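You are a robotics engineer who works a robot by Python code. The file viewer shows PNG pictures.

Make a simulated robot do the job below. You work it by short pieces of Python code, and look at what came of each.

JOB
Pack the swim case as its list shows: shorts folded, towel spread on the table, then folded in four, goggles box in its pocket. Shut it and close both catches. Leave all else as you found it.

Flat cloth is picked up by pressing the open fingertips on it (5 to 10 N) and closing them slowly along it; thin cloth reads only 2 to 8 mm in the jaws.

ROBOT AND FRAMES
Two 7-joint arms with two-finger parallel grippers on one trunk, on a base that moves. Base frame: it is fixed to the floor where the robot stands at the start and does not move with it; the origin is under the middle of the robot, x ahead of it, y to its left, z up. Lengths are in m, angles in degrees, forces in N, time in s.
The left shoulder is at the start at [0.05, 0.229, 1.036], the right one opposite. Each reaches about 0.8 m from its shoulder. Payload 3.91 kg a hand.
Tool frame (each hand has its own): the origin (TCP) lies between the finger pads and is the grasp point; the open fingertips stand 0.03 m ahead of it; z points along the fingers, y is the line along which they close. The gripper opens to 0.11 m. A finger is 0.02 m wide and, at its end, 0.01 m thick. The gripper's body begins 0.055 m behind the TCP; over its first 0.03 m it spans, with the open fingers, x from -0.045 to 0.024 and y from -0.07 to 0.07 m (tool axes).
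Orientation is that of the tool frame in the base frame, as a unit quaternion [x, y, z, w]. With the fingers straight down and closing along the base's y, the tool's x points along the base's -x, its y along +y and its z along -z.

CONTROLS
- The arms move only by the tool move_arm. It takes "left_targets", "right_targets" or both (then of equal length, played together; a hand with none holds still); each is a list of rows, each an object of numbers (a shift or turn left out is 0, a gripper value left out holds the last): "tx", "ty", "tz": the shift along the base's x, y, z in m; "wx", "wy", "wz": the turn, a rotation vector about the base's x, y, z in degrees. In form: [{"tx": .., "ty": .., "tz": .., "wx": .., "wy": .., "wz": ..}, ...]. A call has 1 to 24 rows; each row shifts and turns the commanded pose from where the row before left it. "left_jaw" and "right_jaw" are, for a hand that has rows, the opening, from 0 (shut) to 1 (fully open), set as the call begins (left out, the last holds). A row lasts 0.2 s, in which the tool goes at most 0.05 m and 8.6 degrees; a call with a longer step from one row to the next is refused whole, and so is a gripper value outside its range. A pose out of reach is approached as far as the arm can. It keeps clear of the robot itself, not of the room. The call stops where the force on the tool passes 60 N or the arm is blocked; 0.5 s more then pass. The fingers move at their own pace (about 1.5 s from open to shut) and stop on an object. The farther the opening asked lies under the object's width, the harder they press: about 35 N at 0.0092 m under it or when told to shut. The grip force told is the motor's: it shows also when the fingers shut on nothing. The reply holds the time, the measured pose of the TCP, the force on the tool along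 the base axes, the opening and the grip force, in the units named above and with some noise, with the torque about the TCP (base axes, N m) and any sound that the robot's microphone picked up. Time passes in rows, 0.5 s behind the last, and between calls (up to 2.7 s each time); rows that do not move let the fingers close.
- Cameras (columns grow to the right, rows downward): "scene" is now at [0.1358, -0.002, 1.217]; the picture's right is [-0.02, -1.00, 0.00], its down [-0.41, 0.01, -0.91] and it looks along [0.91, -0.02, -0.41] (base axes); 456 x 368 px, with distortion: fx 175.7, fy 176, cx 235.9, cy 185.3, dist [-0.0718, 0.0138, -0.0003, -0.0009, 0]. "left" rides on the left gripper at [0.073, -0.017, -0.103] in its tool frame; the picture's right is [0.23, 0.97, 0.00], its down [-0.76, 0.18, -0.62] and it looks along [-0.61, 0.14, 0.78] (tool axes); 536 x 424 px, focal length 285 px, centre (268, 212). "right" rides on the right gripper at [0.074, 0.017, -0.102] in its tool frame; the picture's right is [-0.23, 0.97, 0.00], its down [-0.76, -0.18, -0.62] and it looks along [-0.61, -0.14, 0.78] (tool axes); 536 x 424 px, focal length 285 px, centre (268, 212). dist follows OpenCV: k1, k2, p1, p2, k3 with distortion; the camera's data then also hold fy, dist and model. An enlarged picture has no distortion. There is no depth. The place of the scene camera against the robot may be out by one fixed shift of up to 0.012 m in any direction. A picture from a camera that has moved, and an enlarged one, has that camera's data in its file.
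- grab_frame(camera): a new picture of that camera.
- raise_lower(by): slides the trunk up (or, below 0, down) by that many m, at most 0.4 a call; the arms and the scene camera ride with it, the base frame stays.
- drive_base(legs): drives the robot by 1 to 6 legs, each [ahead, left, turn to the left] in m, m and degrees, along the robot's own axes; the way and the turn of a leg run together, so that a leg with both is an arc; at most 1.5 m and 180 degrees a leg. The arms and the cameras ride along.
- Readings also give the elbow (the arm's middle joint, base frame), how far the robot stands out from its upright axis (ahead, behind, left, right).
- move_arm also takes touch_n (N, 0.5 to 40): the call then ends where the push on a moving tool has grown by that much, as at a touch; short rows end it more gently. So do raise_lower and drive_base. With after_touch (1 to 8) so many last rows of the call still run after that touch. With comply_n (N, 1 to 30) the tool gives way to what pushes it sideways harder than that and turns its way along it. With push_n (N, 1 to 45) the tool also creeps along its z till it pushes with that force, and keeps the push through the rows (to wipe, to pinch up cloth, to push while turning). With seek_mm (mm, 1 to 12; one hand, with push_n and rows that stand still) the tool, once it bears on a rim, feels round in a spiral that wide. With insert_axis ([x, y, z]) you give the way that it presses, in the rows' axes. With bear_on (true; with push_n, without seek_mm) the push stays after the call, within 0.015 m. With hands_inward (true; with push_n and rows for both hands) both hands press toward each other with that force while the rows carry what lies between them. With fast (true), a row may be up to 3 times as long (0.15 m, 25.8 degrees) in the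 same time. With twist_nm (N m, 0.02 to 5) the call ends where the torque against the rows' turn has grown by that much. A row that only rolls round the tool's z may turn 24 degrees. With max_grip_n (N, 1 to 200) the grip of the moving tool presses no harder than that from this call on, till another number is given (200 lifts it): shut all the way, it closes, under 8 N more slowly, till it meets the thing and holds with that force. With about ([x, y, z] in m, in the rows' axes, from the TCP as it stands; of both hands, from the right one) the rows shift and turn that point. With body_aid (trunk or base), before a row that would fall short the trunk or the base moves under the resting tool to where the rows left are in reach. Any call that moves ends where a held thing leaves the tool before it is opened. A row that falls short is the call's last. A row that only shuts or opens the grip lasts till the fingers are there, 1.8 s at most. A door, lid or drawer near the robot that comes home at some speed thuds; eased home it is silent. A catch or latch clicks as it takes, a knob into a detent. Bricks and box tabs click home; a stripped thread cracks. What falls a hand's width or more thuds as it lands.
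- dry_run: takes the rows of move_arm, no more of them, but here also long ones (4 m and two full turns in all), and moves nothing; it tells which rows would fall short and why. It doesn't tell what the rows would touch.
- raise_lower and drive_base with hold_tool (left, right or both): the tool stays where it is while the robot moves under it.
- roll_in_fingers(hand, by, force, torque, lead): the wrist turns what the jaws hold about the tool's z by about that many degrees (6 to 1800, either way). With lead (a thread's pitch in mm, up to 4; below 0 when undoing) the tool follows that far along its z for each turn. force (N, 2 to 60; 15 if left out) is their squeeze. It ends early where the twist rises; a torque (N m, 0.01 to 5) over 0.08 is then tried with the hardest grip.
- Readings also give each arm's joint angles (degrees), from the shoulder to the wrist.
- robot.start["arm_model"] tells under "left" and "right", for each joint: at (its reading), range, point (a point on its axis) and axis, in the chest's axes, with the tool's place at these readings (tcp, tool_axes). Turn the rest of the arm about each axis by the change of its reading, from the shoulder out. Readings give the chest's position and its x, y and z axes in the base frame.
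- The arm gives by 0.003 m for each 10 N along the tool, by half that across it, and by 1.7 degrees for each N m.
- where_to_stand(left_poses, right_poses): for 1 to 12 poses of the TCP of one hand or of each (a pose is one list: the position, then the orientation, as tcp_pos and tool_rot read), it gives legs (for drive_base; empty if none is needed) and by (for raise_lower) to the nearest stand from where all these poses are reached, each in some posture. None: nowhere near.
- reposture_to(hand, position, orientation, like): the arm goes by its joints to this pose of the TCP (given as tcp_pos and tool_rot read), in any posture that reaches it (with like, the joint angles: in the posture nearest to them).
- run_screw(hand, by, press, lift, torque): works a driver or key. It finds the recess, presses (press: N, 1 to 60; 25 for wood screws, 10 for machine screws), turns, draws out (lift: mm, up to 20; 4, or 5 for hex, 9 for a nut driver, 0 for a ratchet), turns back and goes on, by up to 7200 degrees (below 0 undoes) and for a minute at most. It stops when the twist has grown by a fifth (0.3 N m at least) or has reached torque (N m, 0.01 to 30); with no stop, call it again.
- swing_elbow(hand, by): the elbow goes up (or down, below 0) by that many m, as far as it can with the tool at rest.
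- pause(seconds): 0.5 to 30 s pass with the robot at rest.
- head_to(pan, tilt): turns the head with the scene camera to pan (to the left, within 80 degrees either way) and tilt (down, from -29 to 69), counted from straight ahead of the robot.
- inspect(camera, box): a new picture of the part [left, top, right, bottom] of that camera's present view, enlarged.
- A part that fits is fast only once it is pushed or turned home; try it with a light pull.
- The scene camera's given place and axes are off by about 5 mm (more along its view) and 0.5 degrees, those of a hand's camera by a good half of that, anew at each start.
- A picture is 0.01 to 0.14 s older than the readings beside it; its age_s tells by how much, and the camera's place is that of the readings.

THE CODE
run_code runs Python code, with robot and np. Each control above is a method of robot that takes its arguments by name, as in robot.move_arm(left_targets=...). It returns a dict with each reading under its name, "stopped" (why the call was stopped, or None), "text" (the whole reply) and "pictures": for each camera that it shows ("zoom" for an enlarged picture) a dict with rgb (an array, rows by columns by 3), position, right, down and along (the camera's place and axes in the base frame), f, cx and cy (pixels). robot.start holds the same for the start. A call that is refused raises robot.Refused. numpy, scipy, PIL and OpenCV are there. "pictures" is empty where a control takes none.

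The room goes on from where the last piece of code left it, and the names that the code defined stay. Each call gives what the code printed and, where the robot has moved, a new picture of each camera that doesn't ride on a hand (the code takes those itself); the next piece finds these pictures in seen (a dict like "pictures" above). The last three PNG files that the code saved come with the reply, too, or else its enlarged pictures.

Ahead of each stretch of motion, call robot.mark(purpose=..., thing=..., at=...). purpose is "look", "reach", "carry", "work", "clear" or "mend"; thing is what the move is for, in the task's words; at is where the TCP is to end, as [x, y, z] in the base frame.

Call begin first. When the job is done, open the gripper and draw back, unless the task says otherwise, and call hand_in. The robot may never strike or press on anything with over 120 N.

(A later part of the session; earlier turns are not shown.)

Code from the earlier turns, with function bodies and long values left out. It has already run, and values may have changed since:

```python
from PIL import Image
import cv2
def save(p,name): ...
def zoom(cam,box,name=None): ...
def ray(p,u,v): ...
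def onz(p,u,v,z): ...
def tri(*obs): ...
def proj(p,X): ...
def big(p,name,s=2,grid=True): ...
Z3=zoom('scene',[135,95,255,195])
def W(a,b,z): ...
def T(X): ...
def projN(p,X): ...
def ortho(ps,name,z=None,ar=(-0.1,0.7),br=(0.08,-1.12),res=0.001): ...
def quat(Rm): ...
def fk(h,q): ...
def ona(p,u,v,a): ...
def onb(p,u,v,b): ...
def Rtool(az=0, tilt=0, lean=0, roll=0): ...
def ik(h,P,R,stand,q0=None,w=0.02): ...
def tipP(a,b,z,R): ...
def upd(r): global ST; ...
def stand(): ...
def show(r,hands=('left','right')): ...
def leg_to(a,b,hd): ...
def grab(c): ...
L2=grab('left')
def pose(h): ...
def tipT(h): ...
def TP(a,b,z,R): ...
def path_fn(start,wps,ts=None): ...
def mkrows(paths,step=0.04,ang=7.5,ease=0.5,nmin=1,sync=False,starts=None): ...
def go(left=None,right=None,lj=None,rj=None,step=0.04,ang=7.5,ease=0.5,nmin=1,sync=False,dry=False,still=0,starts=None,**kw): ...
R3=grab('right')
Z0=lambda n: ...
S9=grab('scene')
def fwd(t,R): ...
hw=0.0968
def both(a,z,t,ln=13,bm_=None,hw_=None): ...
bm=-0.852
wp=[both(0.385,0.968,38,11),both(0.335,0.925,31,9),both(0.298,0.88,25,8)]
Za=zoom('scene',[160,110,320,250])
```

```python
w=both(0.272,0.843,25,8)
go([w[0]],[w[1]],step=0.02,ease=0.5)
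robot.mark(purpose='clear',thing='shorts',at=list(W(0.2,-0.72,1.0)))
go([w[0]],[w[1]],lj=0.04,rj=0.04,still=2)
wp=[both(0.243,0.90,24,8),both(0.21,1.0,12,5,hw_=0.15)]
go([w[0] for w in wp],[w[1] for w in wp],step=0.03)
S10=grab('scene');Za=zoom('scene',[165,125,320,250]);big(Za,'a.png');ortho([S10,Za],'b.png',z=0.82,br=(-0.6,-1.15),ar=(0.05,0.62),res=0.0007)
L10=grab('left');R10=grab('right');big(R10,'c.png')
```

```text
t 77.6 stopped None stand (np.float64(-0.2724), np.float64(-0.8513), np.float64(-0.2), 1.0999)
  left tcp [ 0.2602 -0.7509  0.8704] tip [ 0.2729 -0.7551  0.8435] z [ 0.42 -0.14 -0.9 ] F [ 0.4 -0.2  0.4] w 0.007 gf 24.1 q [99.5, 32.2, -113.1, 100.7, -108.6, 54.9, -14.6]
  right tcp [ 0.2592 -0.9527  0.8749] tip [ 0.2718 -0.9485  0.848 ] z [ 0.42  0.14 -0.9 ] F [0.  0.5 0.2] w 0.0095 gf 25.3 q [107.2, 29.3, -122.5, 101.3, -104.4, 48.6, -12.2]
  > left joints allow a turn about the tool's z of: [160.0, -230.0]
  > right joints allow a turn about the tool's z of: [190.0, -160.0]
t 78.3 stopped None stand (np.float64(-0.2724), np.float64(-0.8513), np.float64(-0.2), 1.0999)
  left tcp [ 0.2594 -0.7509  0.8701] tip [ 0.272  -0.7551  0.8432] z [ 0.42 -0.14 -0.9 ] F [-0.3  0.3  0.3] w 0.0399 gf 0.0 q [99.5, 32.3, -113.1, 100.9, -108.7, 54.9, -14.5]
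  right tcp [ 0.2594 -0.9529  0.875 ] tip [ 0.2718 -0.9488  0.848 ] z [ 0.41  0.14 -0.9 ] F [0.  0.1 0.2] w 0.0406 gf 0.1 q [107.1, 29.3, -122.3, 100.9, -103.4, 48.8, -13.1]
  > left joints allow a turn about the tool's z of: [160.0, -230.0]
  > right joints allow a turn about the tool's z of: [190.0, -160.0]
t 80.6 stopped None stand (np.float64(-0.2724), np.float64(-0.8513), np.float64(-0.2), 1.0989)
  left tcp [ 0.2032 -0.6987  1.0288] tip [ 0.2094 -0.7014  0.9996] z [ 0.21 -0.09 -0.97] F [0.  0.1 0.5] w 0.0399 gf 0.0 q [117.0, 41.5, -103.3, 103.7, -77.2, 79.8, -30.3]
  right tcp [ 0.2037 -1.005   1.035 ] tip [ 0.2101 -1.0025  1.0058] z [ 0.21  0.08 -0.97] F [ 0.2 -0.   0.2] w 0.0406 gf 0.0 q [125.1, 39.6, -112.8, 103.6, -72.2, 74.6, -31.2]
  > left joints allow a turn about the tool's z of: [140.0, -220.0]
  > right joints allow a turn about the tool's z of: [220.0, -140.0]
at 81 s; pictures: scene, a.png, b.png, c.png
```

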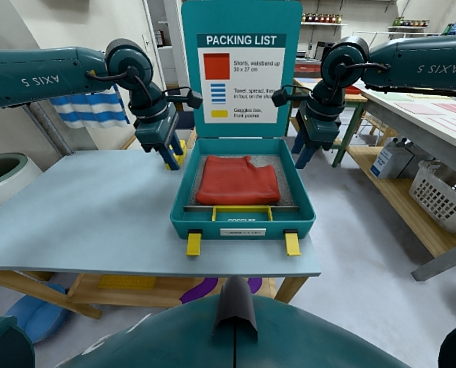

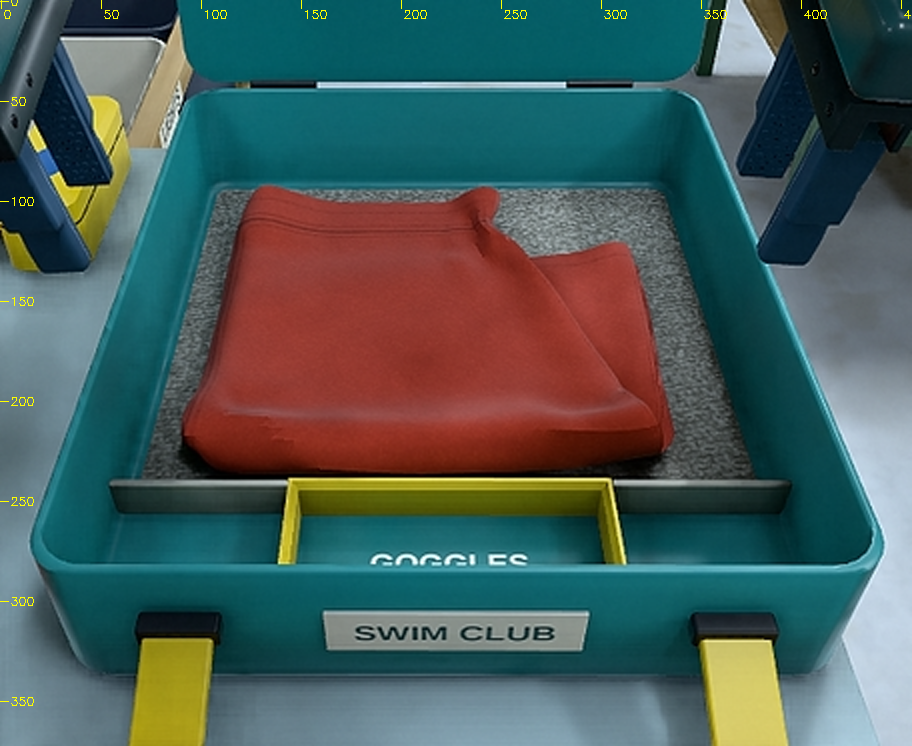

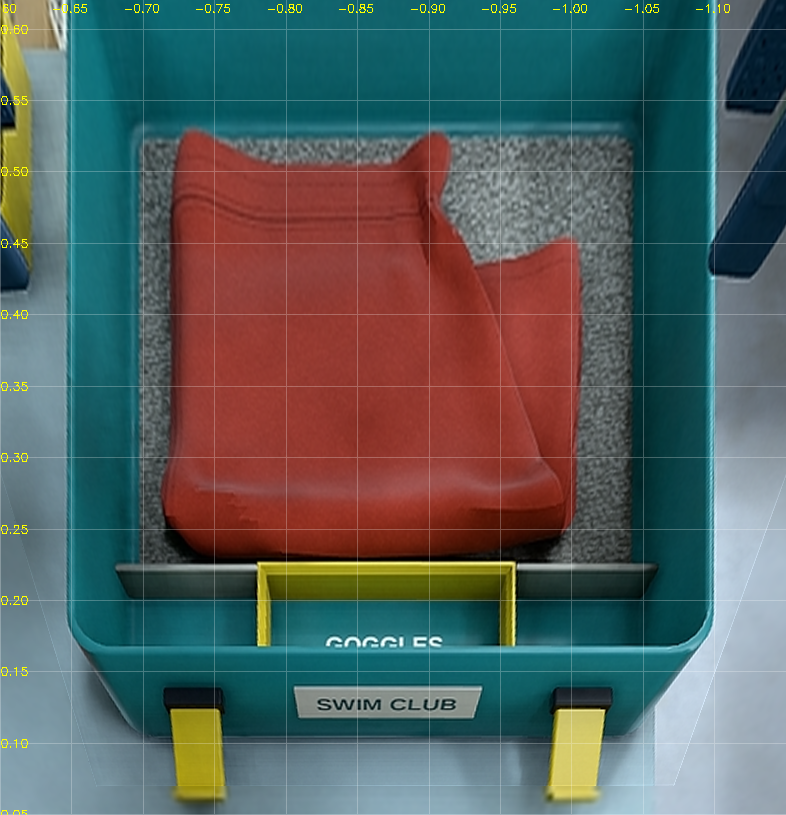

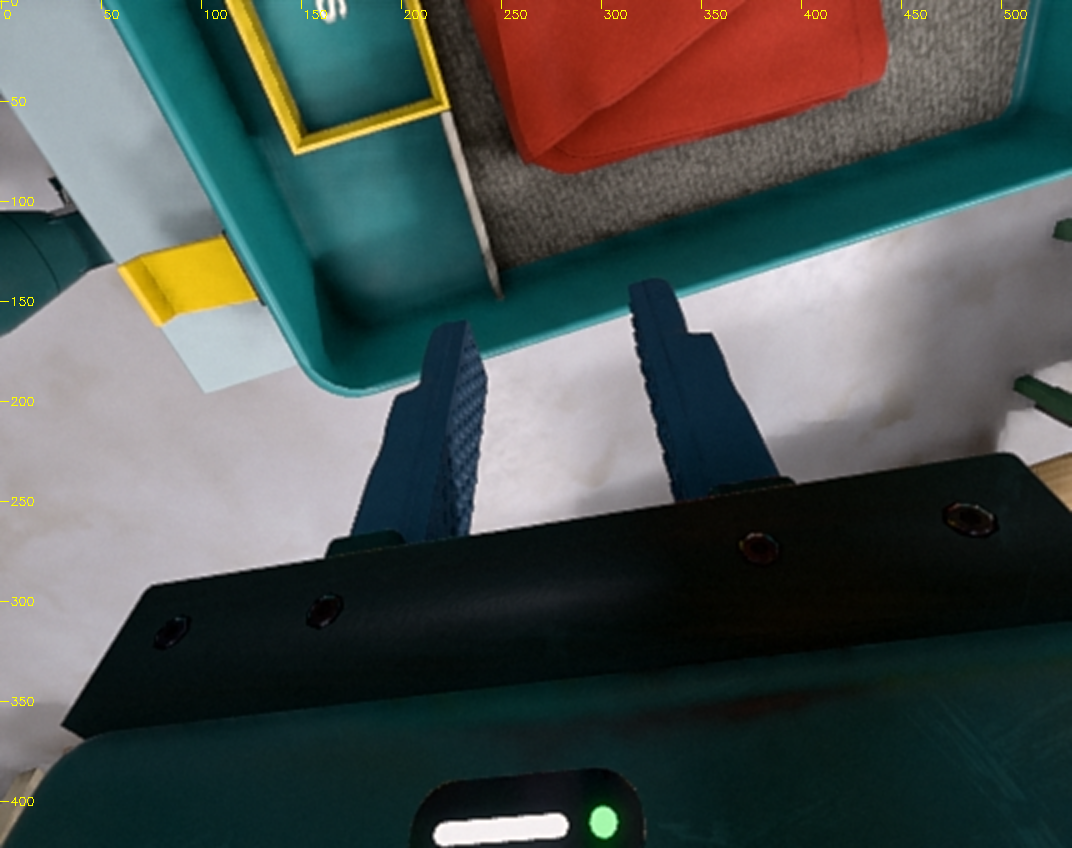

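```python
Zt=zoom('scene',[85,85,145,140]);big(Zt,'a.png')
Zt2=zoom('scene',[10,35,170,165]);big(Zt2,'b.png');big(L10,'c.png')
```

```text
at 81 s; pictures: a.png, b.png, c.png
```

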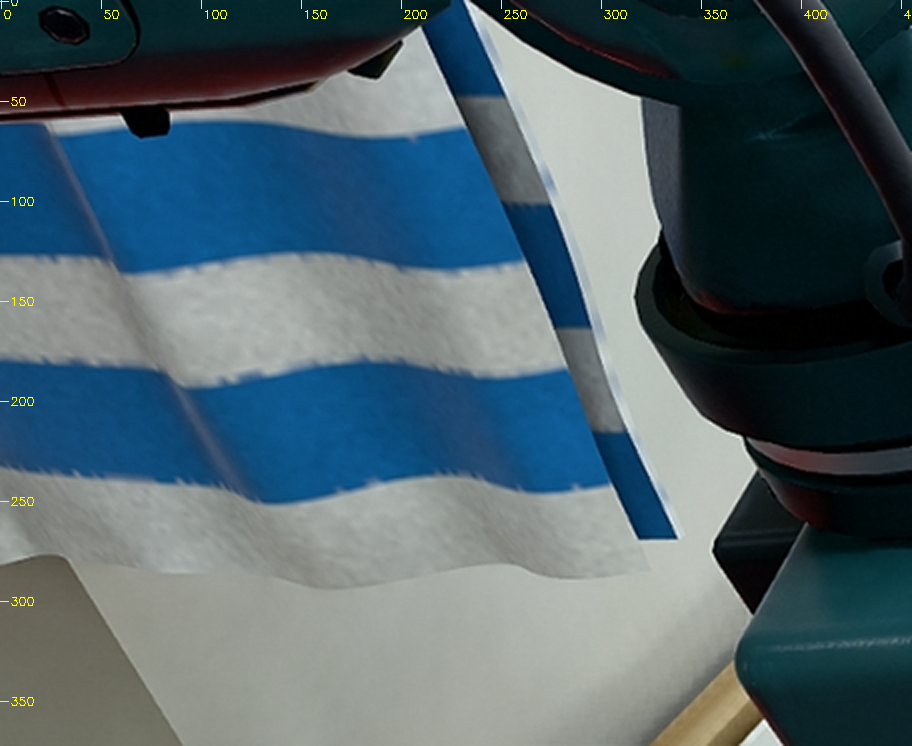

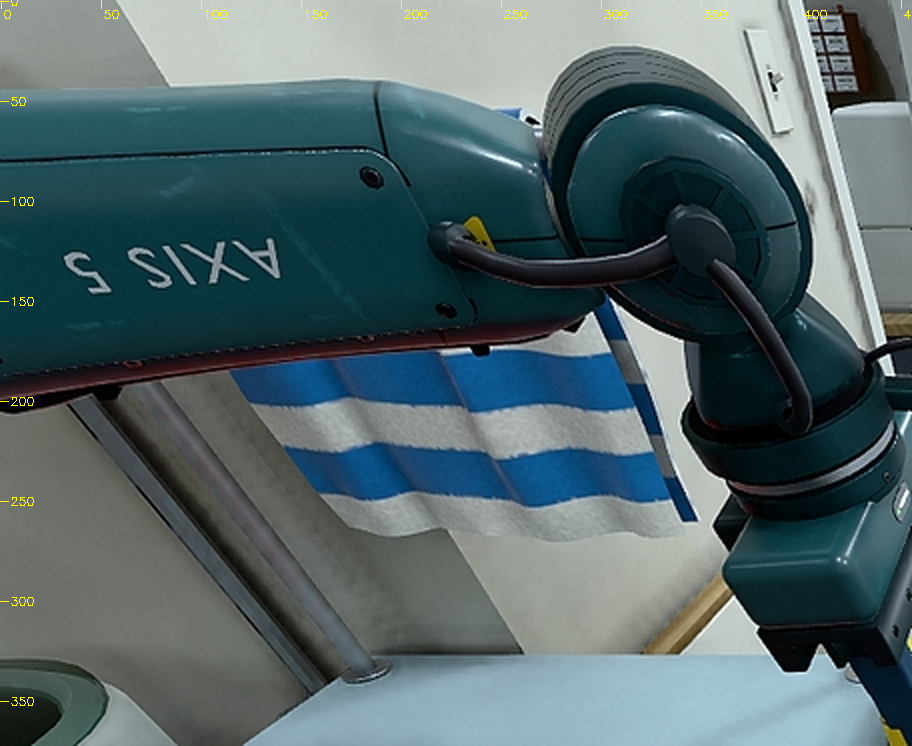

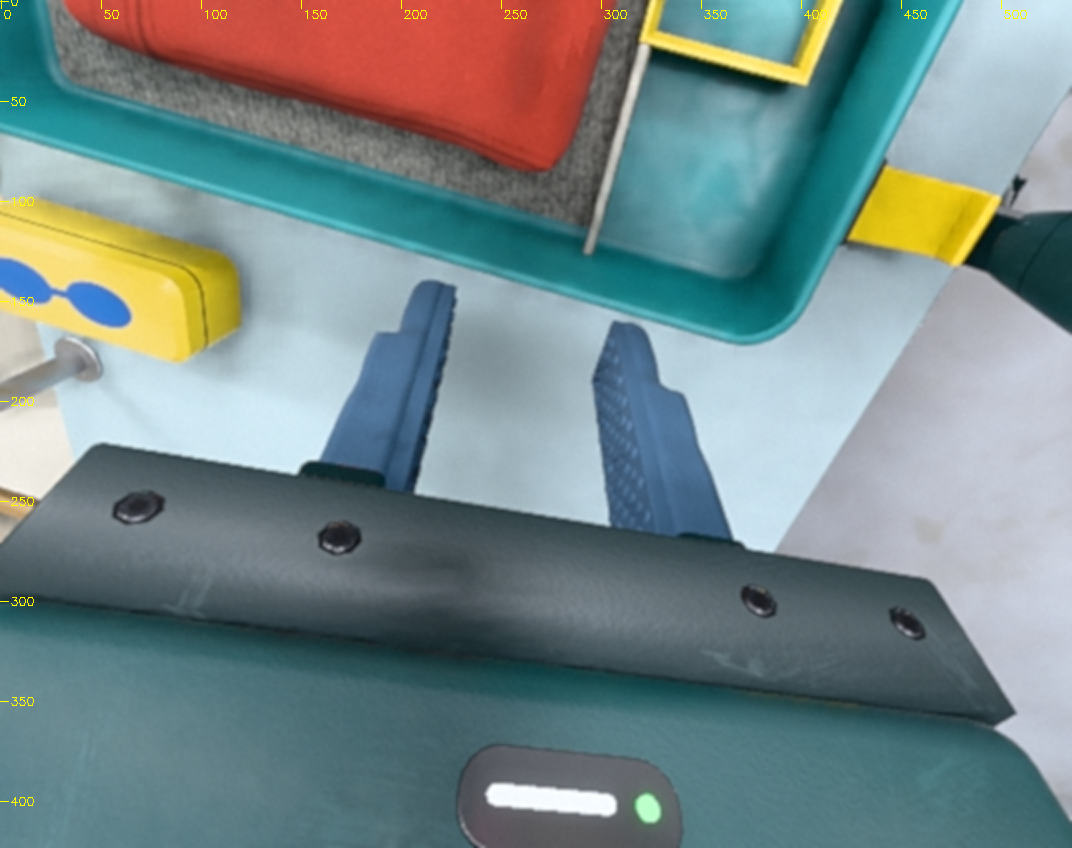

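```python
def crop(p,box,name,s=8):
    x0,y0,x1,y1=box
    im=cv2.resize(p['rgb'][y0:y1,x0:x1],None,fx=s,fy=s,interpolation=cv2.INTER_CUBIC)
    st=10 if (x1-x0)<=130 else 25
    for u in range((x0+st-1)//st*st,x1,st):
        x=int((u-x0+.5)*s);cv2.line(im,(x,0),(x,8),(255,255,0),1);cv2.putText(im,str(u),(x+2,18),0,0.4,(255,255,0),1)
    for v in range((y0+st-1)//st*st,y1,st):
        y=int((v-y0+.5)*s);cv2.line(im,(0,y),(8,y),(255,255,0),1);cv2.putText(im,str(v),(10,y+4),0,0.4,(255,255,0),1)
    Image.fromarray(im).save(name)
crop(S9,(100,40,260,160),'a.png',7)
crop(Z3,(240,150,340,260),'b.png',8)
X,e=tri((Zt,324,284),(Z3,286,239));print('front right',T(X),e)
X,e=tri((Zt2,175,264),(Z3,104,248));print('front left',T(X),e)
print([onb(Zt,u,v,-0.385) for u,v in((324,284),(338,268),(228,48),(253,48),(280,180),(300,160))])
print([T(onz(p,u,v,0.803)) for p,u,v in((L10,38,179),(R3,457,148),(R3,27,229),(Zt2,183,335))])
```

```text
front right [ 0.5706 -0.3822  0.9425] [0.0007, 0.0007]
front left [ 0.5678 -0.1071  0.9474] [0.0001, 0.0001]
[array([ 0.5663, -0.385 ,  0.9436]), array([ 0.5887, -0.385 ,  0.9455]), array([ 0.5727, -0.385 ,  1.0859]), array([ 0.5966, -0.385 ,  1.0805]), array([ 0.5676, -0.385 ,  1.0115]), array([ 0.5967, -0.385 ,  1.0146])]
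[array([ 0.5721, -0.4862,  0.803 ]), array([0.585 , 0.0236, 0.803 ]), array([ 0.5804, -0.471 ,  0.803 ]), array([ 0.5825, -0.0131,  0.803 ])]
at 81 s; pictures: a.png, b.png
```

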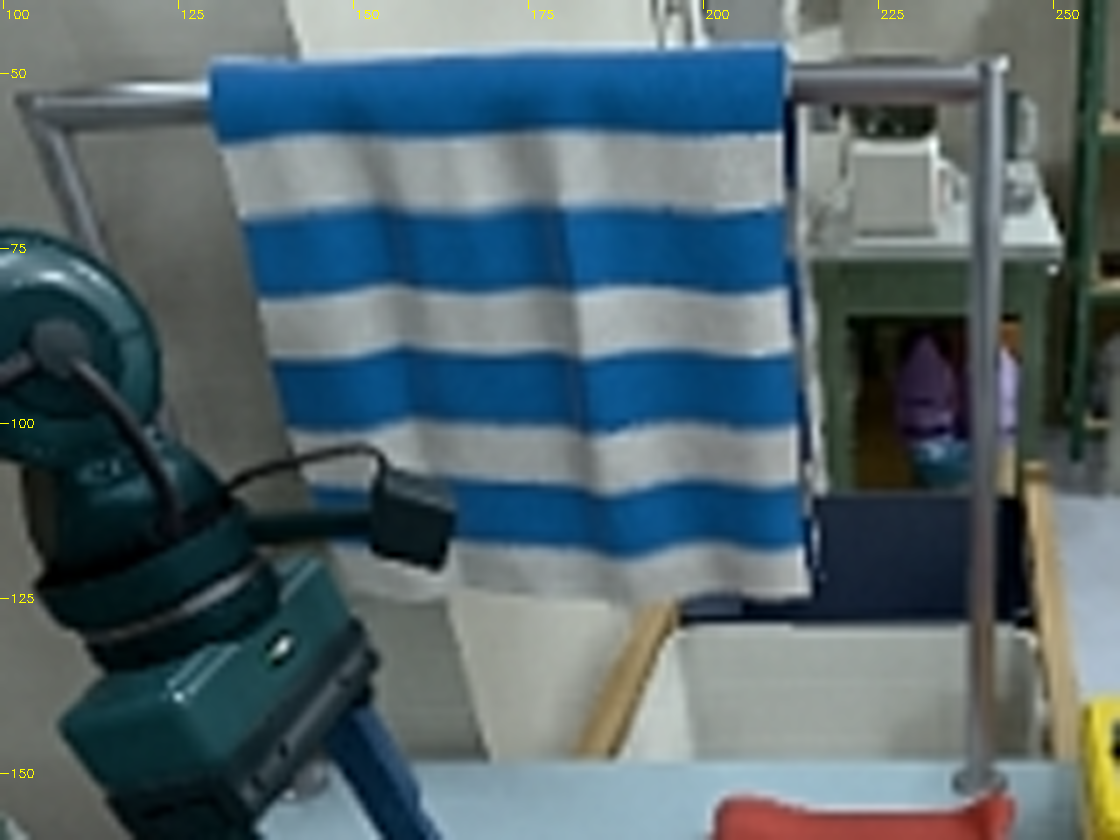

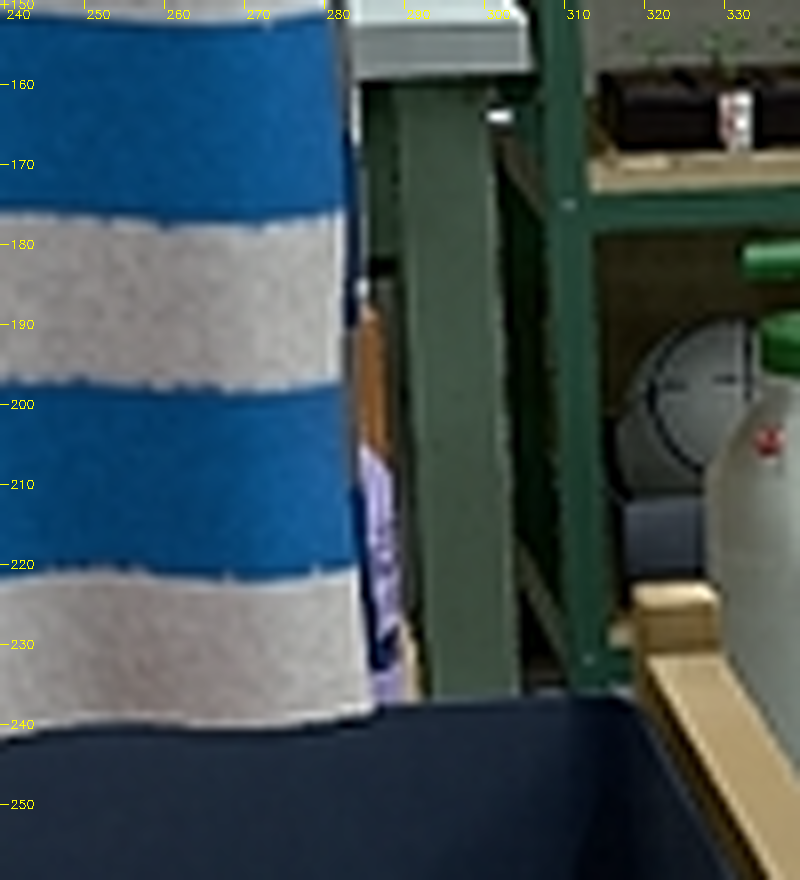

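```python
for z in (0.1,0.2,0.3,0.4):
    print(z,[T(onz(L10,u,v,z)).round(3) for u,v in((500,106),(535,107),(535,165),(484,135),(508,92))],[T(onz(R10,u,v,z)).round(3) for u,v in((40,106),(0,106),(0,166),(54,131),(28,92))])
print('basin',[T(onz(L2,u,v,0.1)).round(3) for u,v in((321,46),(272,50),(371,46),(321,103))])
def Rside(psi,pitch=0,camup=True):
    # fingers horizontal, yawed psi to the left; closing horizontally
    return Rtool(psi,90-pitch,0,180 if camup else 0)
for D in (0.272,0.25,0.235):
  for psi in (25,32,40):
    st=(-D,-0.246,0,1.0)
    o=[]
    for h,s in(('left',1),('right',-1)):
        R=Rside(-s*psi,0,True);q0=[90,20,-100,40,-90,40,50]
        o.append(ik(h,tipP(0.568,-0.246+s*0.115,0.965,R),R,st,q0)[:3])
    print(D,psi,o)
for psi in (20,25,30,35,40,45):
    ps={}
    for h,s in(('left',1),('right',-1)):
        R=Rside(-s*psi,0,True);ps[h+'_poses']=[list(tipP(0.568,-0.246+s*0.115,0.965,R))+quat(R)]
    print(psi,robot.where_to_stand(**ps)['text'].replace('\n',' '))
```

```text
0.1 [array([-0.364, -0.716,  0.1  ]), array([-0.457, -0.738,  0.1  ]), array([-0.573, -0.579,  0.1  ]), array([-0.372, -0.625,  0.1  ]), array([-0.361, -0.757,  0.1  ])] [array([-0.346, -0.984,  0.1  ]), array([-0.45 , -0.955,  0.1  ]), array([-0.572, -1.118,  0.1  ]), array([-0.353, -1.062,  0.1  ]), array([-0.354, -0.94 ,  0.1  ])]
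0.2 [array([-0.31 , -0.721,  0.2  ]), array([-0.394, -0.74 ,  0.2  ]), array([-0.499, -0.597,  0.2  ]), array([-0.317, -0.638,  0.2  ]), array([-0.307, -0.758,  0.2  ])] [array([-0.294, -0.98 ,  0.2  ]), array([-0.388, -0.953,  0.2  ]), array([-0.498, -1.101,  0.2  ]), array([-0.3  , -1.051,  0.2  ]), array([-0.301, -0.94 ,  0.2  ])]
0.3 [array([-0.256, -0.725,  0.3  ]), array([-0.331, -0.743,  0.3  ]), array([-0.425, -0.614,  0.3  ]), array([-0.262, -0.652,  0.3  ]), array([-0.254, -0.758,  0.3  ])] [array([-0.242, -0.975,  0.3  ]), array([-0.326, -0.952,  0.3  ]), array([-0.424, -1.084,  0.3  ]), array([-0.247, -1.039,  0.3  ]), array([-0.248, -0.94 ,  0.3  ])]
0.4 [array([-0.202, -0.73 ,  0.4  ]), array([-0.268, -0.745,  0.4  ]), array([-0.351, -0.632,  0.4  ]), array([-0.208, -0.665,  0.4  ]), array([-0.2  , -0.759,  0.4  ])] [array([-0.19 , -0.971,  0.4  ]), array([-0.264, -0.951,  0.4  ]), array([-0.35 , -1.067,  0.4  ]), array([-0.195, -1.027,  0.4  ]), array([-0.195, -0.94 ,  0.4  ])]
basin [array([-0.004,  0.273,  0.1  ]), array([0.113, 0.167, 0.1  ]), array([-0.114,  0.388,  0.1  ]), array([0.111, 0.411, 0.1  ])]
0.272 25 [(array([  91.,   15., -105.,   36., -110.,   -9.,   32.]), 0.0, 0.0), (array([  91.,   15., -105.,   36., -110.,   -9.,   32.]), 0.0, 0.0)]
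0.272 32 [(array([  94.,   10., -127.,   25., -121.,  -24.,   63.]), 0.0, 0.0), (array([  94.,   10., -127.,   25., -121.,  -24.,   63.]), 0.0, 0.0)]
0.272 40 [(array([  89.,    5., -133.,    8., -130.,  -38.,   81.]), 0.0084, 1.5), (array([  89.,    5., -131.,    8., -133.,  -38.,   81.]), 0.0084, 1.5)]
0.25 25 [(array([  80.,   21.,  -73.,   50., -130.,    4.,   24.]), 0.0, 0.0), (array([  80.,   21.,  -73.,   50., -130.,    4.,   24.]), 0.0, 0.0)]
0.25 32 [(array([  95.,   20., -114.,   43., -116.,  -16.,   45.]), 0.0, 0.0), (array([  95.,   20., -114.,   43., -116.,  -16.,   45.]), 0.0, 0.0)]
0.25 40 [(array([  95.,   14., -129.,   29., -125.,  -33.,   67.]), 0.0, 0.0), (array([  95.,   14., -129.,   29., -125.,  -33.,   67.]), 0.0, 0.0)]
0.235 25 [(array([  75.,   24.,  -66.,   57., -141.,    8.,   29.]), 0.0, 0.0), (array([  75.,   24.,  -66.,   57., -141.,    8.,   30.]), 0.0, 0.0)]
0.235 32 [(array([  93.,   25., -106.,   51., -114.,  -12.,   35.]), 0.0, 0.0), (array([  93.,   25., -106.,   51., -114.,  -12.,   35.]), 0.0, 0.0)]
0.235 40 [(array([  97.,   20., -124.,   41., -123.,  -28.,   59.]), 0.0, 0.0), (array([  97.,   20., -124.,   41., -123.,  -28.,   59.]), 0.0, 0.0)]
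20 legs: None by: None
25 legs: None by: None
30 legs: None by: None
35 legs: None by: None
40 legs: None by: None
45 legs: None by: None
at 81 s; pictures: scene
```

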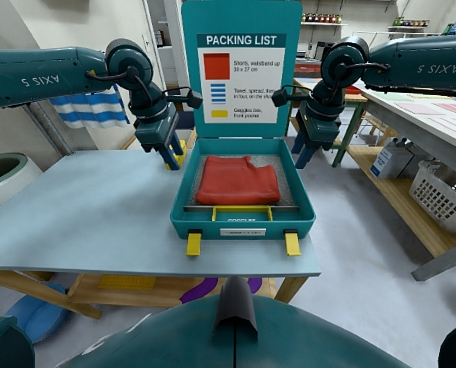

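```python
for db in (0,0.3):
  for a in (0.34,0.35,0.36,0.37,0.38,0.40):
    R=Rtool(0,0);q=quat(R)
    r=robot.where_to_stand(left_poses=[list(W(a,-0.851+0.229+db,0.91))+q],right_poses=[list(W(a,-0.851-0.229+db,0.91))+q])
    print(db,a,r['text'].replace('\n',' '))
print(ST['stands out'])
for h in ('left',):
    for e in (2,10,20,30,40):
        q=[90,0,-100,e,-90,0,0];p,R,pts=fk(h,q);print(e,np.linalg.norm(pts[5]-pts[1]))
```

```text
0 0.34 legs: [] by: 0.0
0 0.35 legs: [] by: 0.0
0 0.36 legs: [[0.525, -0.525, 0.0], [0.0, 0.0, 30.0]] by: 0.0
0 0.37 legs: [[0.525, -0.525, 0.0], [0.0, 0.0, 30.0]] by: 0.0
0 0.38 legs: [[0.525, -0.525, 0.0], [0.0, 0.0, 30.0]] by: 0.0
0 0.4 legs: [[0.525, -0.525, 0.0], [0.0, 0.0, 30.0]] by: 0.0
0.3 0.34 legs: [[0.0, 0.3, 0.0]] by: 0.0
0.3 0.35 legs: [[0.0, 0.3, 0.0]] by: 0.0
0.3 0.36 legs: None by: None
0.3 0.37 legs: None by: None
0.3 0.38 legs: None by: None
0.3 0.4 legs: None by: None
[0.52, 0.3, 0.48, 0.48]
2 0.6106404642575252
10 0.611198911693635
20 0.6077117687883702
30 0.5996008441229934
40 0.5869279193218636
at 81 s; pictures: scene
```

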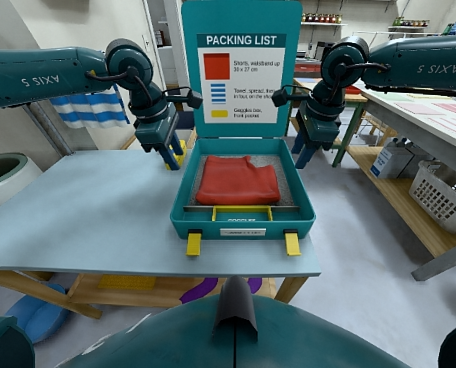

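```python
b0=stand()[1]
for psi,a in((28,0.57),(32,0.57),(36,0.57),(30,0.58)):
    ws={}
    for h,s in(('left',1),('right',-1)):
        Rm=Rtool(s*135,-40);R=Rside(-s*psi)
        ws[h]=[TP(0.40,b0+s*0.14,1.09,R),TP(a,b0+s*0.115,1.09,R)]
    print(psi,a,end=' ');go(ws['left'],ws['right'],dry=True)
```

```text
28 0.57 dry 22 every row is in reach
32 0.57 dry 21 every row is in reach
36 0.57 dry 21 left hand would fall short: row 21 (row 21: the arm is stretched; short by 0.005 m and 0.0 degrees; no clear posture reaches the last pose from here; it does with the base 0.1 m ahead and 0.0 to the left; with body_aid the robot looks for a place from which the rows are in reach)
right hand would fall short: row 21 (row 21: the arm is stretched; short by 0.004 m and 0.0 degrees; no clear posture reaches the last pose from here; it does with the base 0.1 m ahead and 0.0 to the left; with body_aid the robot looks for a place from which the rows are in reach)
30 0.58 dry 22 every row is in reach
at 81 s; pictures: scene
```

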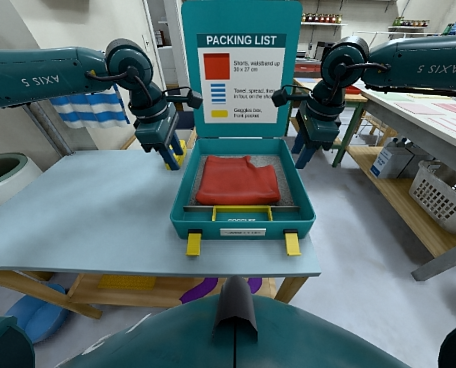

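```python
robot.mark(purpose='reach',thing='towel, front corners',at=list(W(0.55,-0.12,0.962)))
lg=leg_to(-0.269,-0.244,0);print(lg)
show(robot.drive_base(legs=[lg]))
RTl=Rside(-30);RTr=Rside(30)
pl=[TP(0.485,-0.085,1.085,RTl)];pr=[TP(0.485,-0.405,1.085,RTr)]
r=go(pl,pr,dry=True)
if 'every row' in r['text']:
    go(pl,pr,lj=0.05,rj=0.05,ang=8.4)
    show(robot.raise_lower(by=-0.118))
    S11=grab('scene');L11=grab('left');R11=grab('right')
    Za=zoom('scene',[170,10,300,130]);big(Za,'a.png');big(L11,'b.png');big(R11,'c.png')
```

```text
[0.0023899081415078315, 0.607258612118506, 0.2000000000000003]
t 86.3 stopped None stand (np.float64(-0.2687), np.float64(-0.2408), np.float64(0.2), 1.0987)
  left tcp [ 0.2054 -0.0867  1.0284] tip [ 0.2115 -0.0894  0.9992] z [ 0.21 -0.09 -0.97] F [0.3 0.1 0.2] w 0.0399 gf 0.1 q [117.0, 41.5, -103.3, 103.7, -77.3, 79.8, -30.3]
  right tcp [ 0.2058 -0.3929  1.0345] tip [ 0.2122 -0.3904  1.0053] z [ 0.21  0.08 -0.97] F [0.2 0.3 0. ] w 0.0406 gf 0.0 q [125.1, 39.6, -112.8, 103.6, -72.2, 74.5, -31.2]
dry 16 every row is in reach
t 89.7 stopped None stand (np.float64(-0.2687), np.float64(-0.241), np.float64(0.2), 1.0987)
  left tcp [ 0.4588 -0.0706  1.0854] tip [ 0.4847 -0.0856  1.0853] z [ 0.87 -0.5  -0.  ] F [0.3 1.5 1.3] w 0.05 gf 0.0 q [79.8, 38.3, -74.6, 71.9, -115.6, 6.4, 15.0]
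  right tcp [ 0.4587 -0.4208  1.0848] tip [ 0.4847 -0.4058  1.0849] z [0.86 0.5  0.  ] F [-0.   0.7  0.5] w 0.0504 gf 0.0 q [94.6, 40.1, -100.7, 71.9, -74.0, -6.4, -10.3]
  > left joints allow a turn about the tool's z of: [240.0, -240.0]
  > right joints allow a turn about the tool's z of: [360.0, -180.0]
t 91.6 stopped None stand (np.float64(-0.2688), np.float64(-0.241), np.float64(0.2), 0.9802)
  left tcp [ 0.4587 -0.0708  0.9683] tip [ 0.4846 -0.0859  0.9683] z [ 0.86 -0.5  -0.  ] F [0.4 2.2 1.4] w 0.05 gf 0.1 q [80.2, 38.3, -75.1, 71.9, -116.1, 6.3, 15.8]
  right tcp [ 0.4585 -0.4209  0.9682] tip [ 0.4845 -0.4058  0.9682] z [0.86 0.5  0.  ] F [0.1 0.7 0.7] w 0.0504 gf 0.1 q [94.5, 40.2, -100.1, 72.0, -73.1, -6.0, -11.6]
at 92 s; pictures: scene, a.png, b.png, c.png
```

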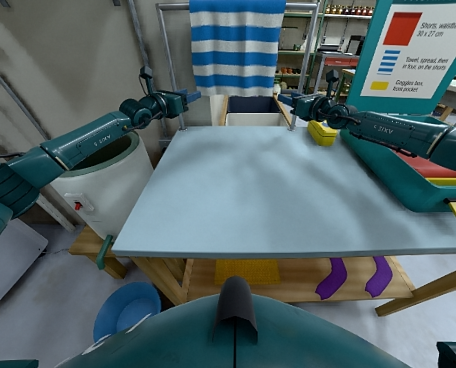

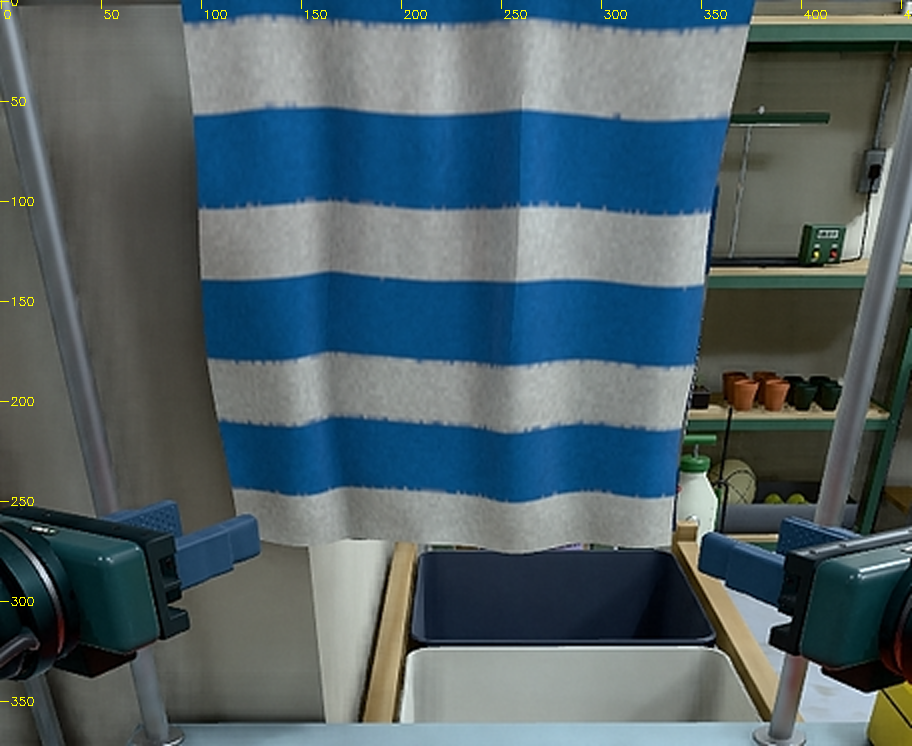

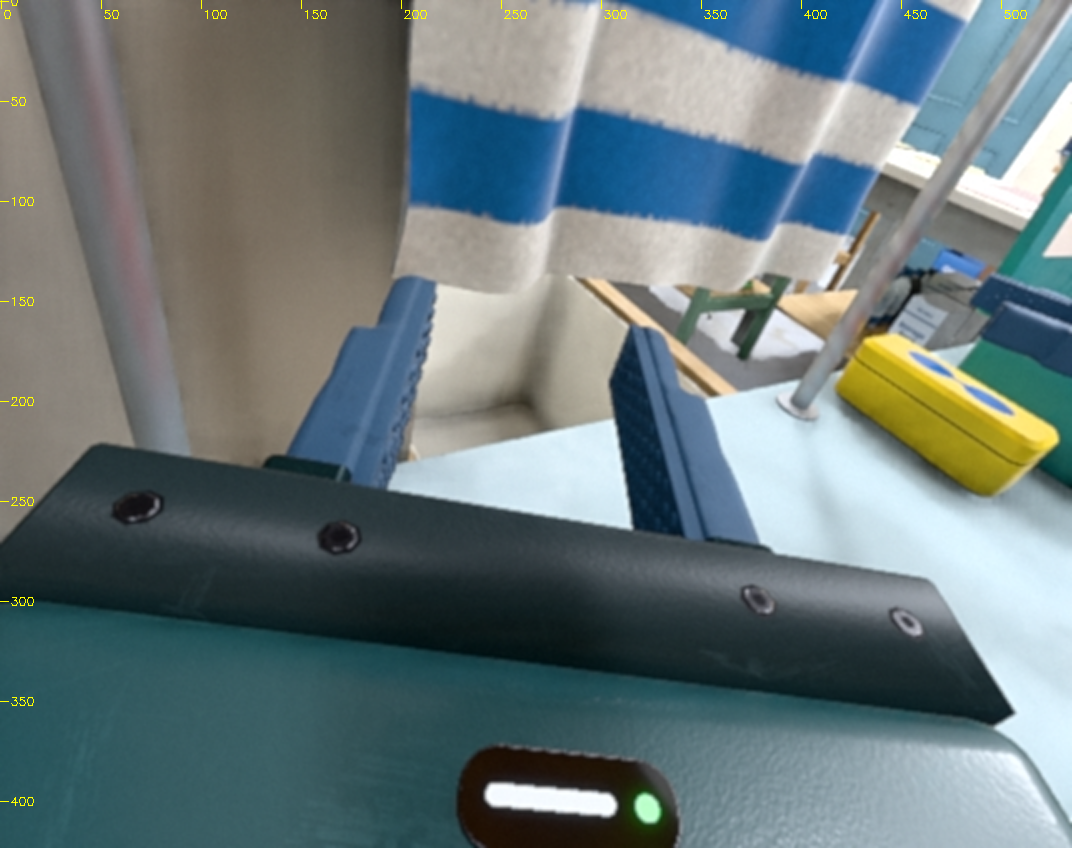

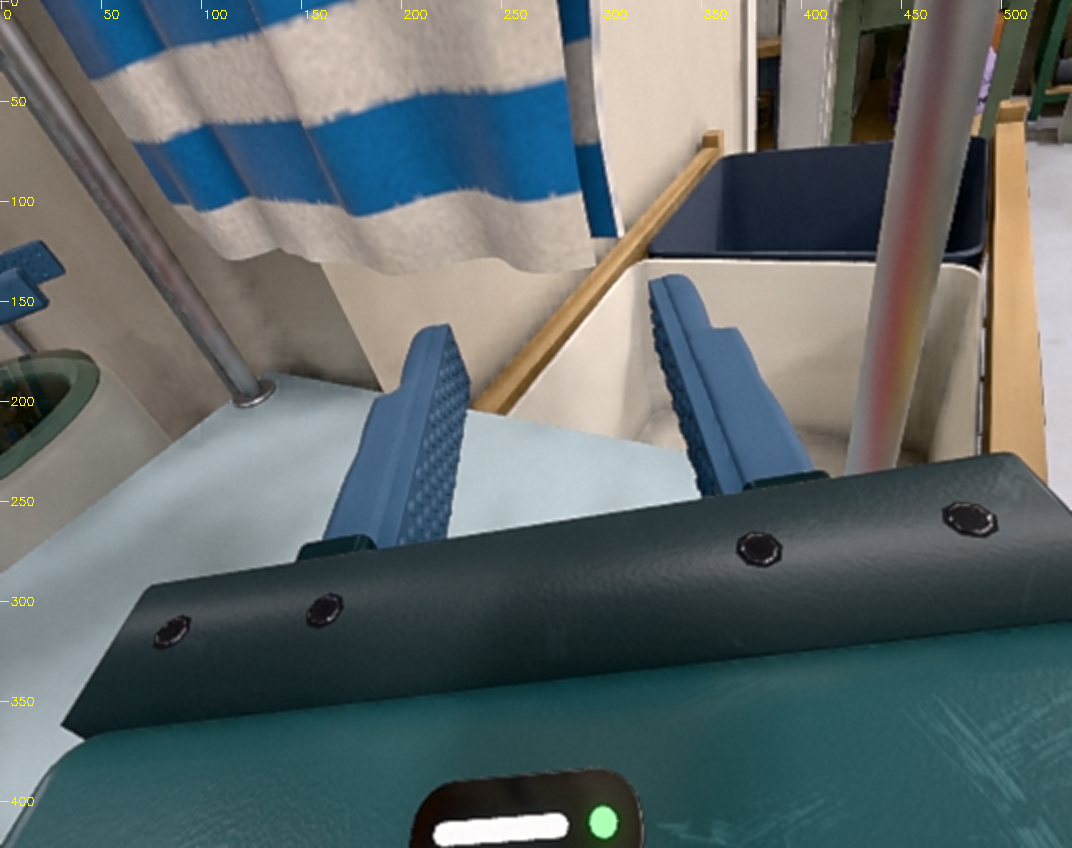

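```python
ZL1=zoom('left',[160,60,280,160]);ZL2=zoom('left',[370,60,490,160]);ZR1=zoom('right',[230,55,350,155]);ZR2=zoom('right',[40,55,160,155])
def sheet(ps,name):
    ims=[]
    for p in ps:
        im=p['rgb'].copy()
        for u in range(0,im.shape[1],50): cv2.line(im,(u,0),(u,6),(255,0,0),1);cv2.putText(im,str(u),(u+2,16),0,0.35,(255,0,0),1)
        for v in range(0,im.shape[0],50): cv2.line(im,(0,v),(6,v),(255,0,0),1);cv2.putText(im,str(v),(8,v+4),0,0.35,(255,0,0),1)
        ims.append(im)
    h=max(i.shape[0] for i in ims)
    Image.fromarray(np.hstack([np.pad(i,((0,h-i.shape[0]),(0,0),(0,0))) for i in ims])).save(name)
sheet([ZL1,ZL2],'a.png');sheet([ZR2,ZR1],'b.png');print(ZL1['rgb'].shape)
X,e=tri((L11,204,103),(R11,85,101));print('left edge stripe',T(X),e)
X,e=tri((L11,425,114),(R11,289,95));print('right edge stripe',T(X),e)
X,e=tri((Za,116,243),(L11,204,103));print('left edge stripe S',T(X),e)
X,e=tri((Za,337,247),(R11,289,95));print('right edge stripe S',T(X),e)
```

```text
(424, 536, 3)
left edge stripe [ 0.5705 -0.0816  0.9753] [0.0068, 0.0068]
right edge stripe [ 0.5761 -0.3714  0.9675] [0.0057, 0.0057]
left edge stripe S [ 0.583  -0.0883  0.9685] [0.0052, 0.0052]
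right edge stripe S [ 0.5691 -0.3767  0.9741] [0.0018, 0.0018]
at 92 s; pictures: a.png, b.png
```

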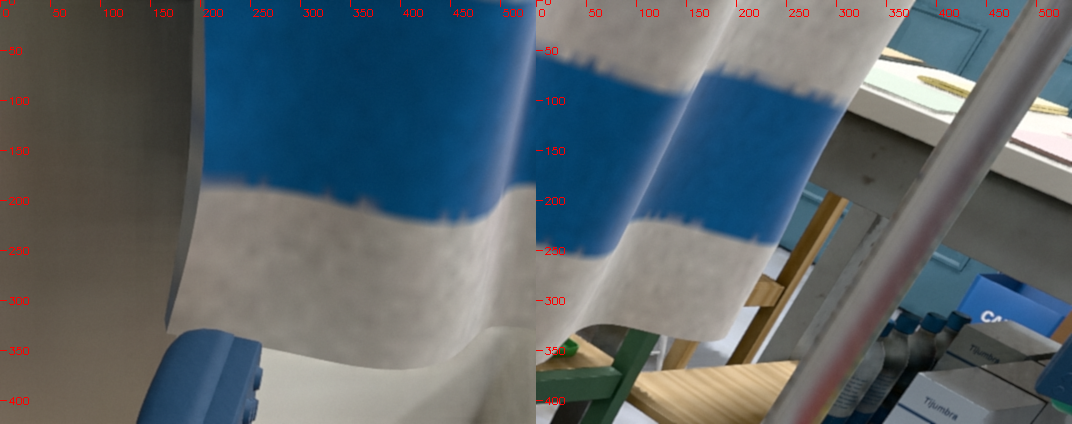

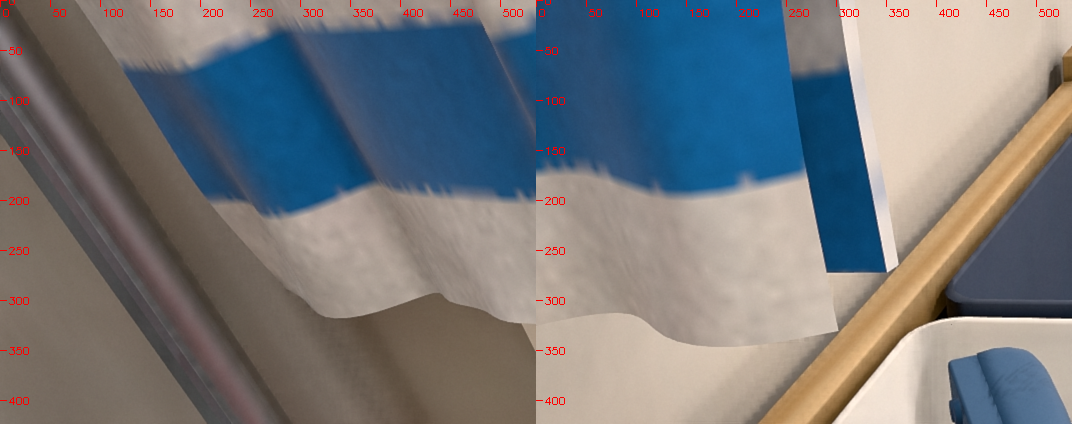

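```python
go([TP(0.538,-0.096,0.959,RTl)],[TP(0.536,-0.369,0.962,RTr)],step=0.02)
L12=grab('left');R12=grab('right');big(L12,'a.png');big(R12,'b.png')
ZL3=zoom('left',[160,70,300,190]);ZR3=zoom('right',[240,70,380,190]);sheet([ZL3,ZR3],'c.png')
```

```text
t 92.8 stopped None stand (np.float64(-0.2688), np.float64(-0.241), np.float64(0.2), 0.9807)
  left tcp [ 0.5122 -0.0815  0.9588] tip [ 0.5382 -0.0964  0.9588] z [ 0.87 -0.5  -0.  ] F [0.2 1.8 0.8] w 0.05 gf 0.0 q [97.0, 25.2, -112.8, 49.8, -110.7, -13.5, 38.1]
  right tcp [ 0.5095 -0.3835  0.961 ] tip [ 0.5355 -0.3685  0.9609] z [ 0.87  0.5  -0.  ] F [-0.   0.7  0.7] w 0.0504 gf 0.0 q [76.8, 24.0, -63.0, 51.8, -75.6, 11.2, -36.6]
  > left joints allow a turn about the tool's z of: [240.0, -140.0]
  > right joints allow a turn about the tool's z of: [320.0, -140.0]
at 93 s; pictures: scene, a.png, b.png, c.png
```

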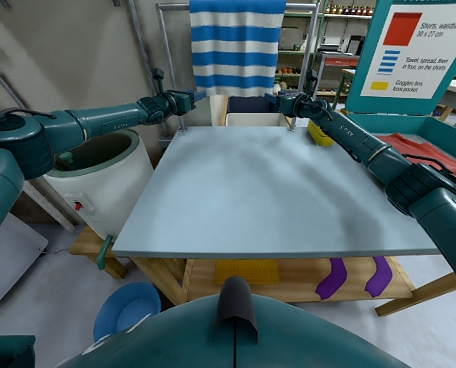

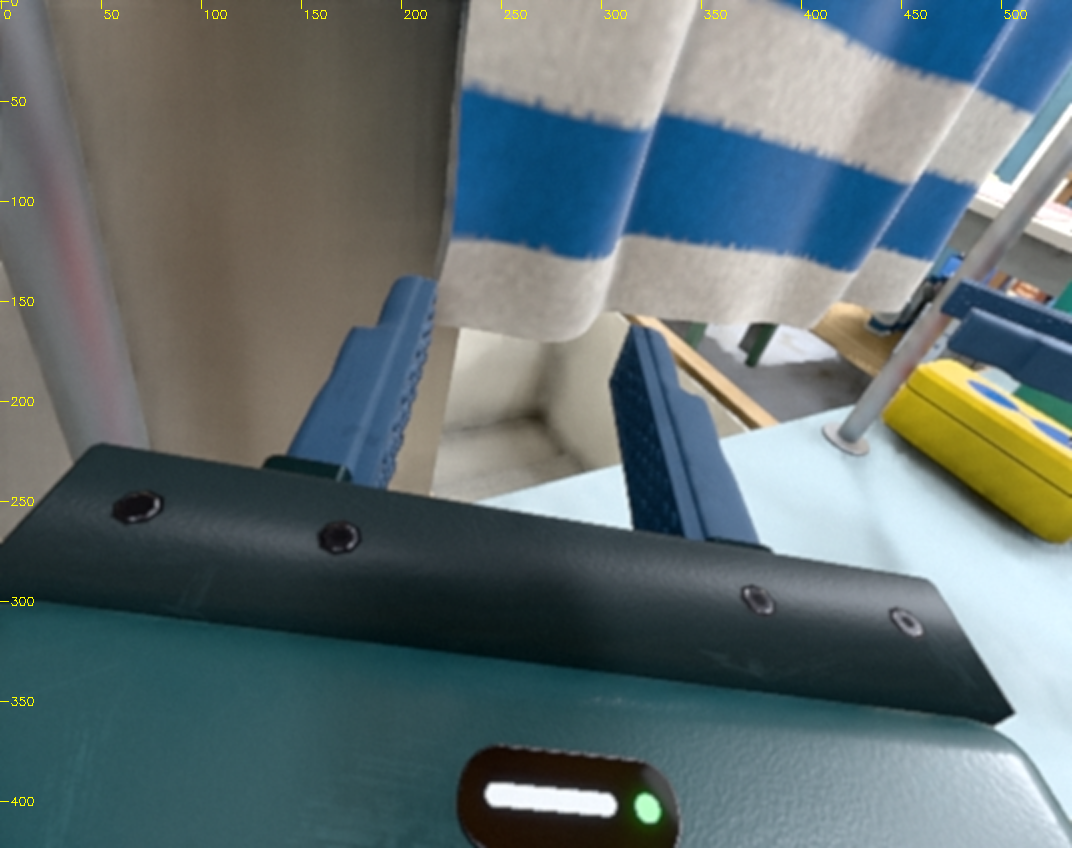

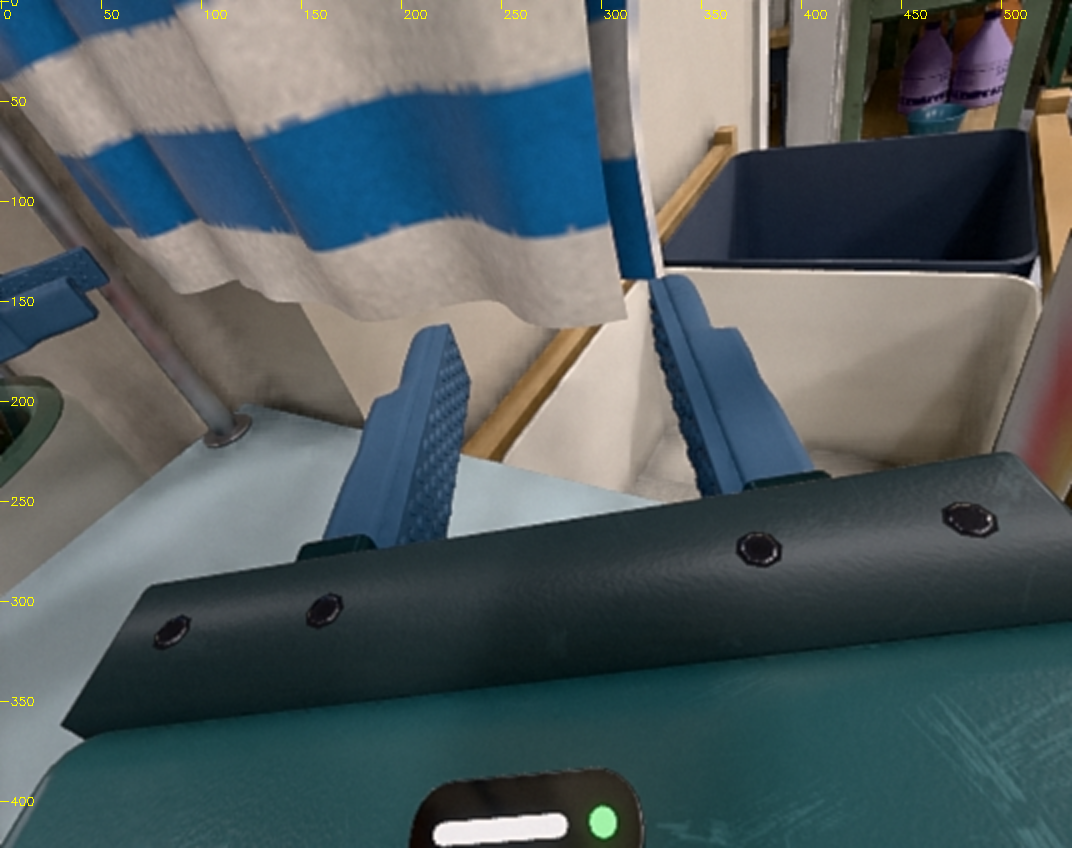

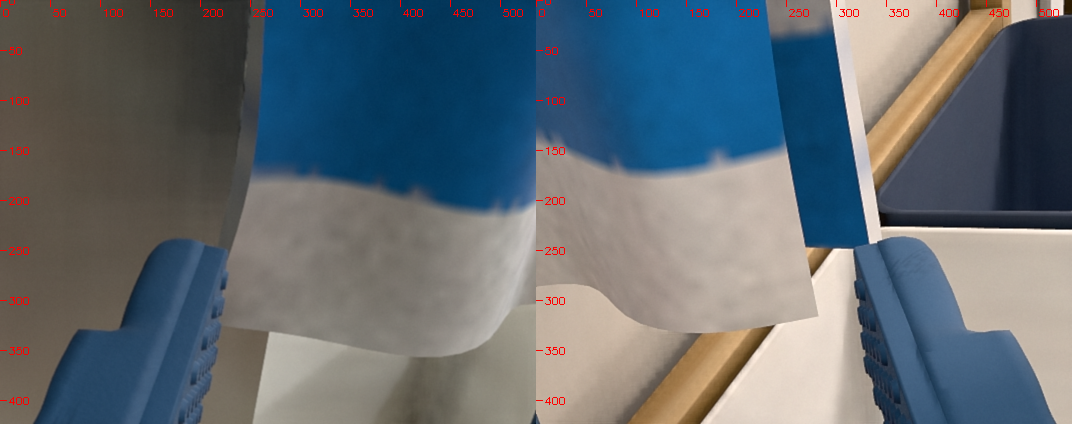

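```python
print('elbows',T(ST['left_elbow']),T(ST['right_elbow']))
for n,o in (('R front corner',((ZR1,302,331),(ZR3,282,316))),('R front stripe',((ZR1,268,171),(ZR3,251,146))),('R front spike',((ZR1,209,175),(ZR3,182,152))),('R back corner',((ZR1,350,272),(ZR3,333,248))),('R back stripe',((ZR1,311,70),(ZR3,296,31))),
   ('L stripe',((ZL1,202,183),(ZL3,253,174))),('L spike',((ZL1,265,177),(ZL3,314,172))),('L spike2',((ZL1,365,200),(ZL3,417,188))),('L corner',((ZL1,166,331),(ZL3,216,322)))):
    X,e=tri(*o);print(n,T(X),e)
for n,o in (('R front corner',((Zt,324,284),(ZR3,282,316),(ZR1,302,331))),('R back corner',((Zt,338,268),(ZR3,333,248),(ZR1,350,272))),('L stripe',((ZL3,253,174),(Za,116,243))),('L stripe',((ZL3,253,174),(R12,57,114)))):
    X,e=tri(*o);print(n,T(X),e)
# fingertip corners in the pictures, to check the hand cameras
for h,p,s in(('left',L12,-1),('right',R12,1)):
    P,R=pose(h)
    print(h,[proj(p,P+R@np.array([x,y,0.03])).round(0) for y in(s*0.025,-s*0.025) for x in(0.01,-0.01)])
```

```text
elbows [0.065  0.1044 1.0082] [ 0.0642 -0.5793  0.923 ]
R front corner [ 0.58   -0.3722  0.9399] [0.0003, 0.0003]
R front stripe [ 0.5852 -0.3683  0.9701] [0.0, 0.0]
R front spike [ 0.5824 -0.3566  0.9708] [0.0003, 0.0003]
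R back corner [ 0.5983 -0.3756  0.9442] [0.0001, 0.0001]
R back stripe [ 0.6072 -0.3691  0.9815] [0.0003, 0.0003]
L stripe [ 0.571  -0.0837  0.969 ] [0.0015, 0.0015]
L spike [ 0.57   -0.094   0.9704] [0.001, 0.001]
L spike2 [ 0.5651 -0.1111  0.9694] [0.0015, 0.0015]
L corner [ 0.5722 -0.0806  0.9417] [0.0021, 0.0021]
R front corner [ 0.5961 -0.3642  0.9309] [0.0011, 0.0011, 0.0014]
R back corner [ 0.616  -0.3674  0.9352] [0.0009, 0.0006, 0.0015]
L stripe [ 0.5795 -0.0893  0.9706] [0.0039, 0.0039]
L stripe [ 0.5694 -0.0826  0.9767] [0.0051, 0.0051]
left [array([224., 140.]), array([219., 174.]), array([319., 160.]), array([307., 191.])]
right [array([315., 140.]), array([319., 175.]), array([218., 161.]), array([230., 192.])]
at 93 s; pictures: none, as the robot has not moved
```

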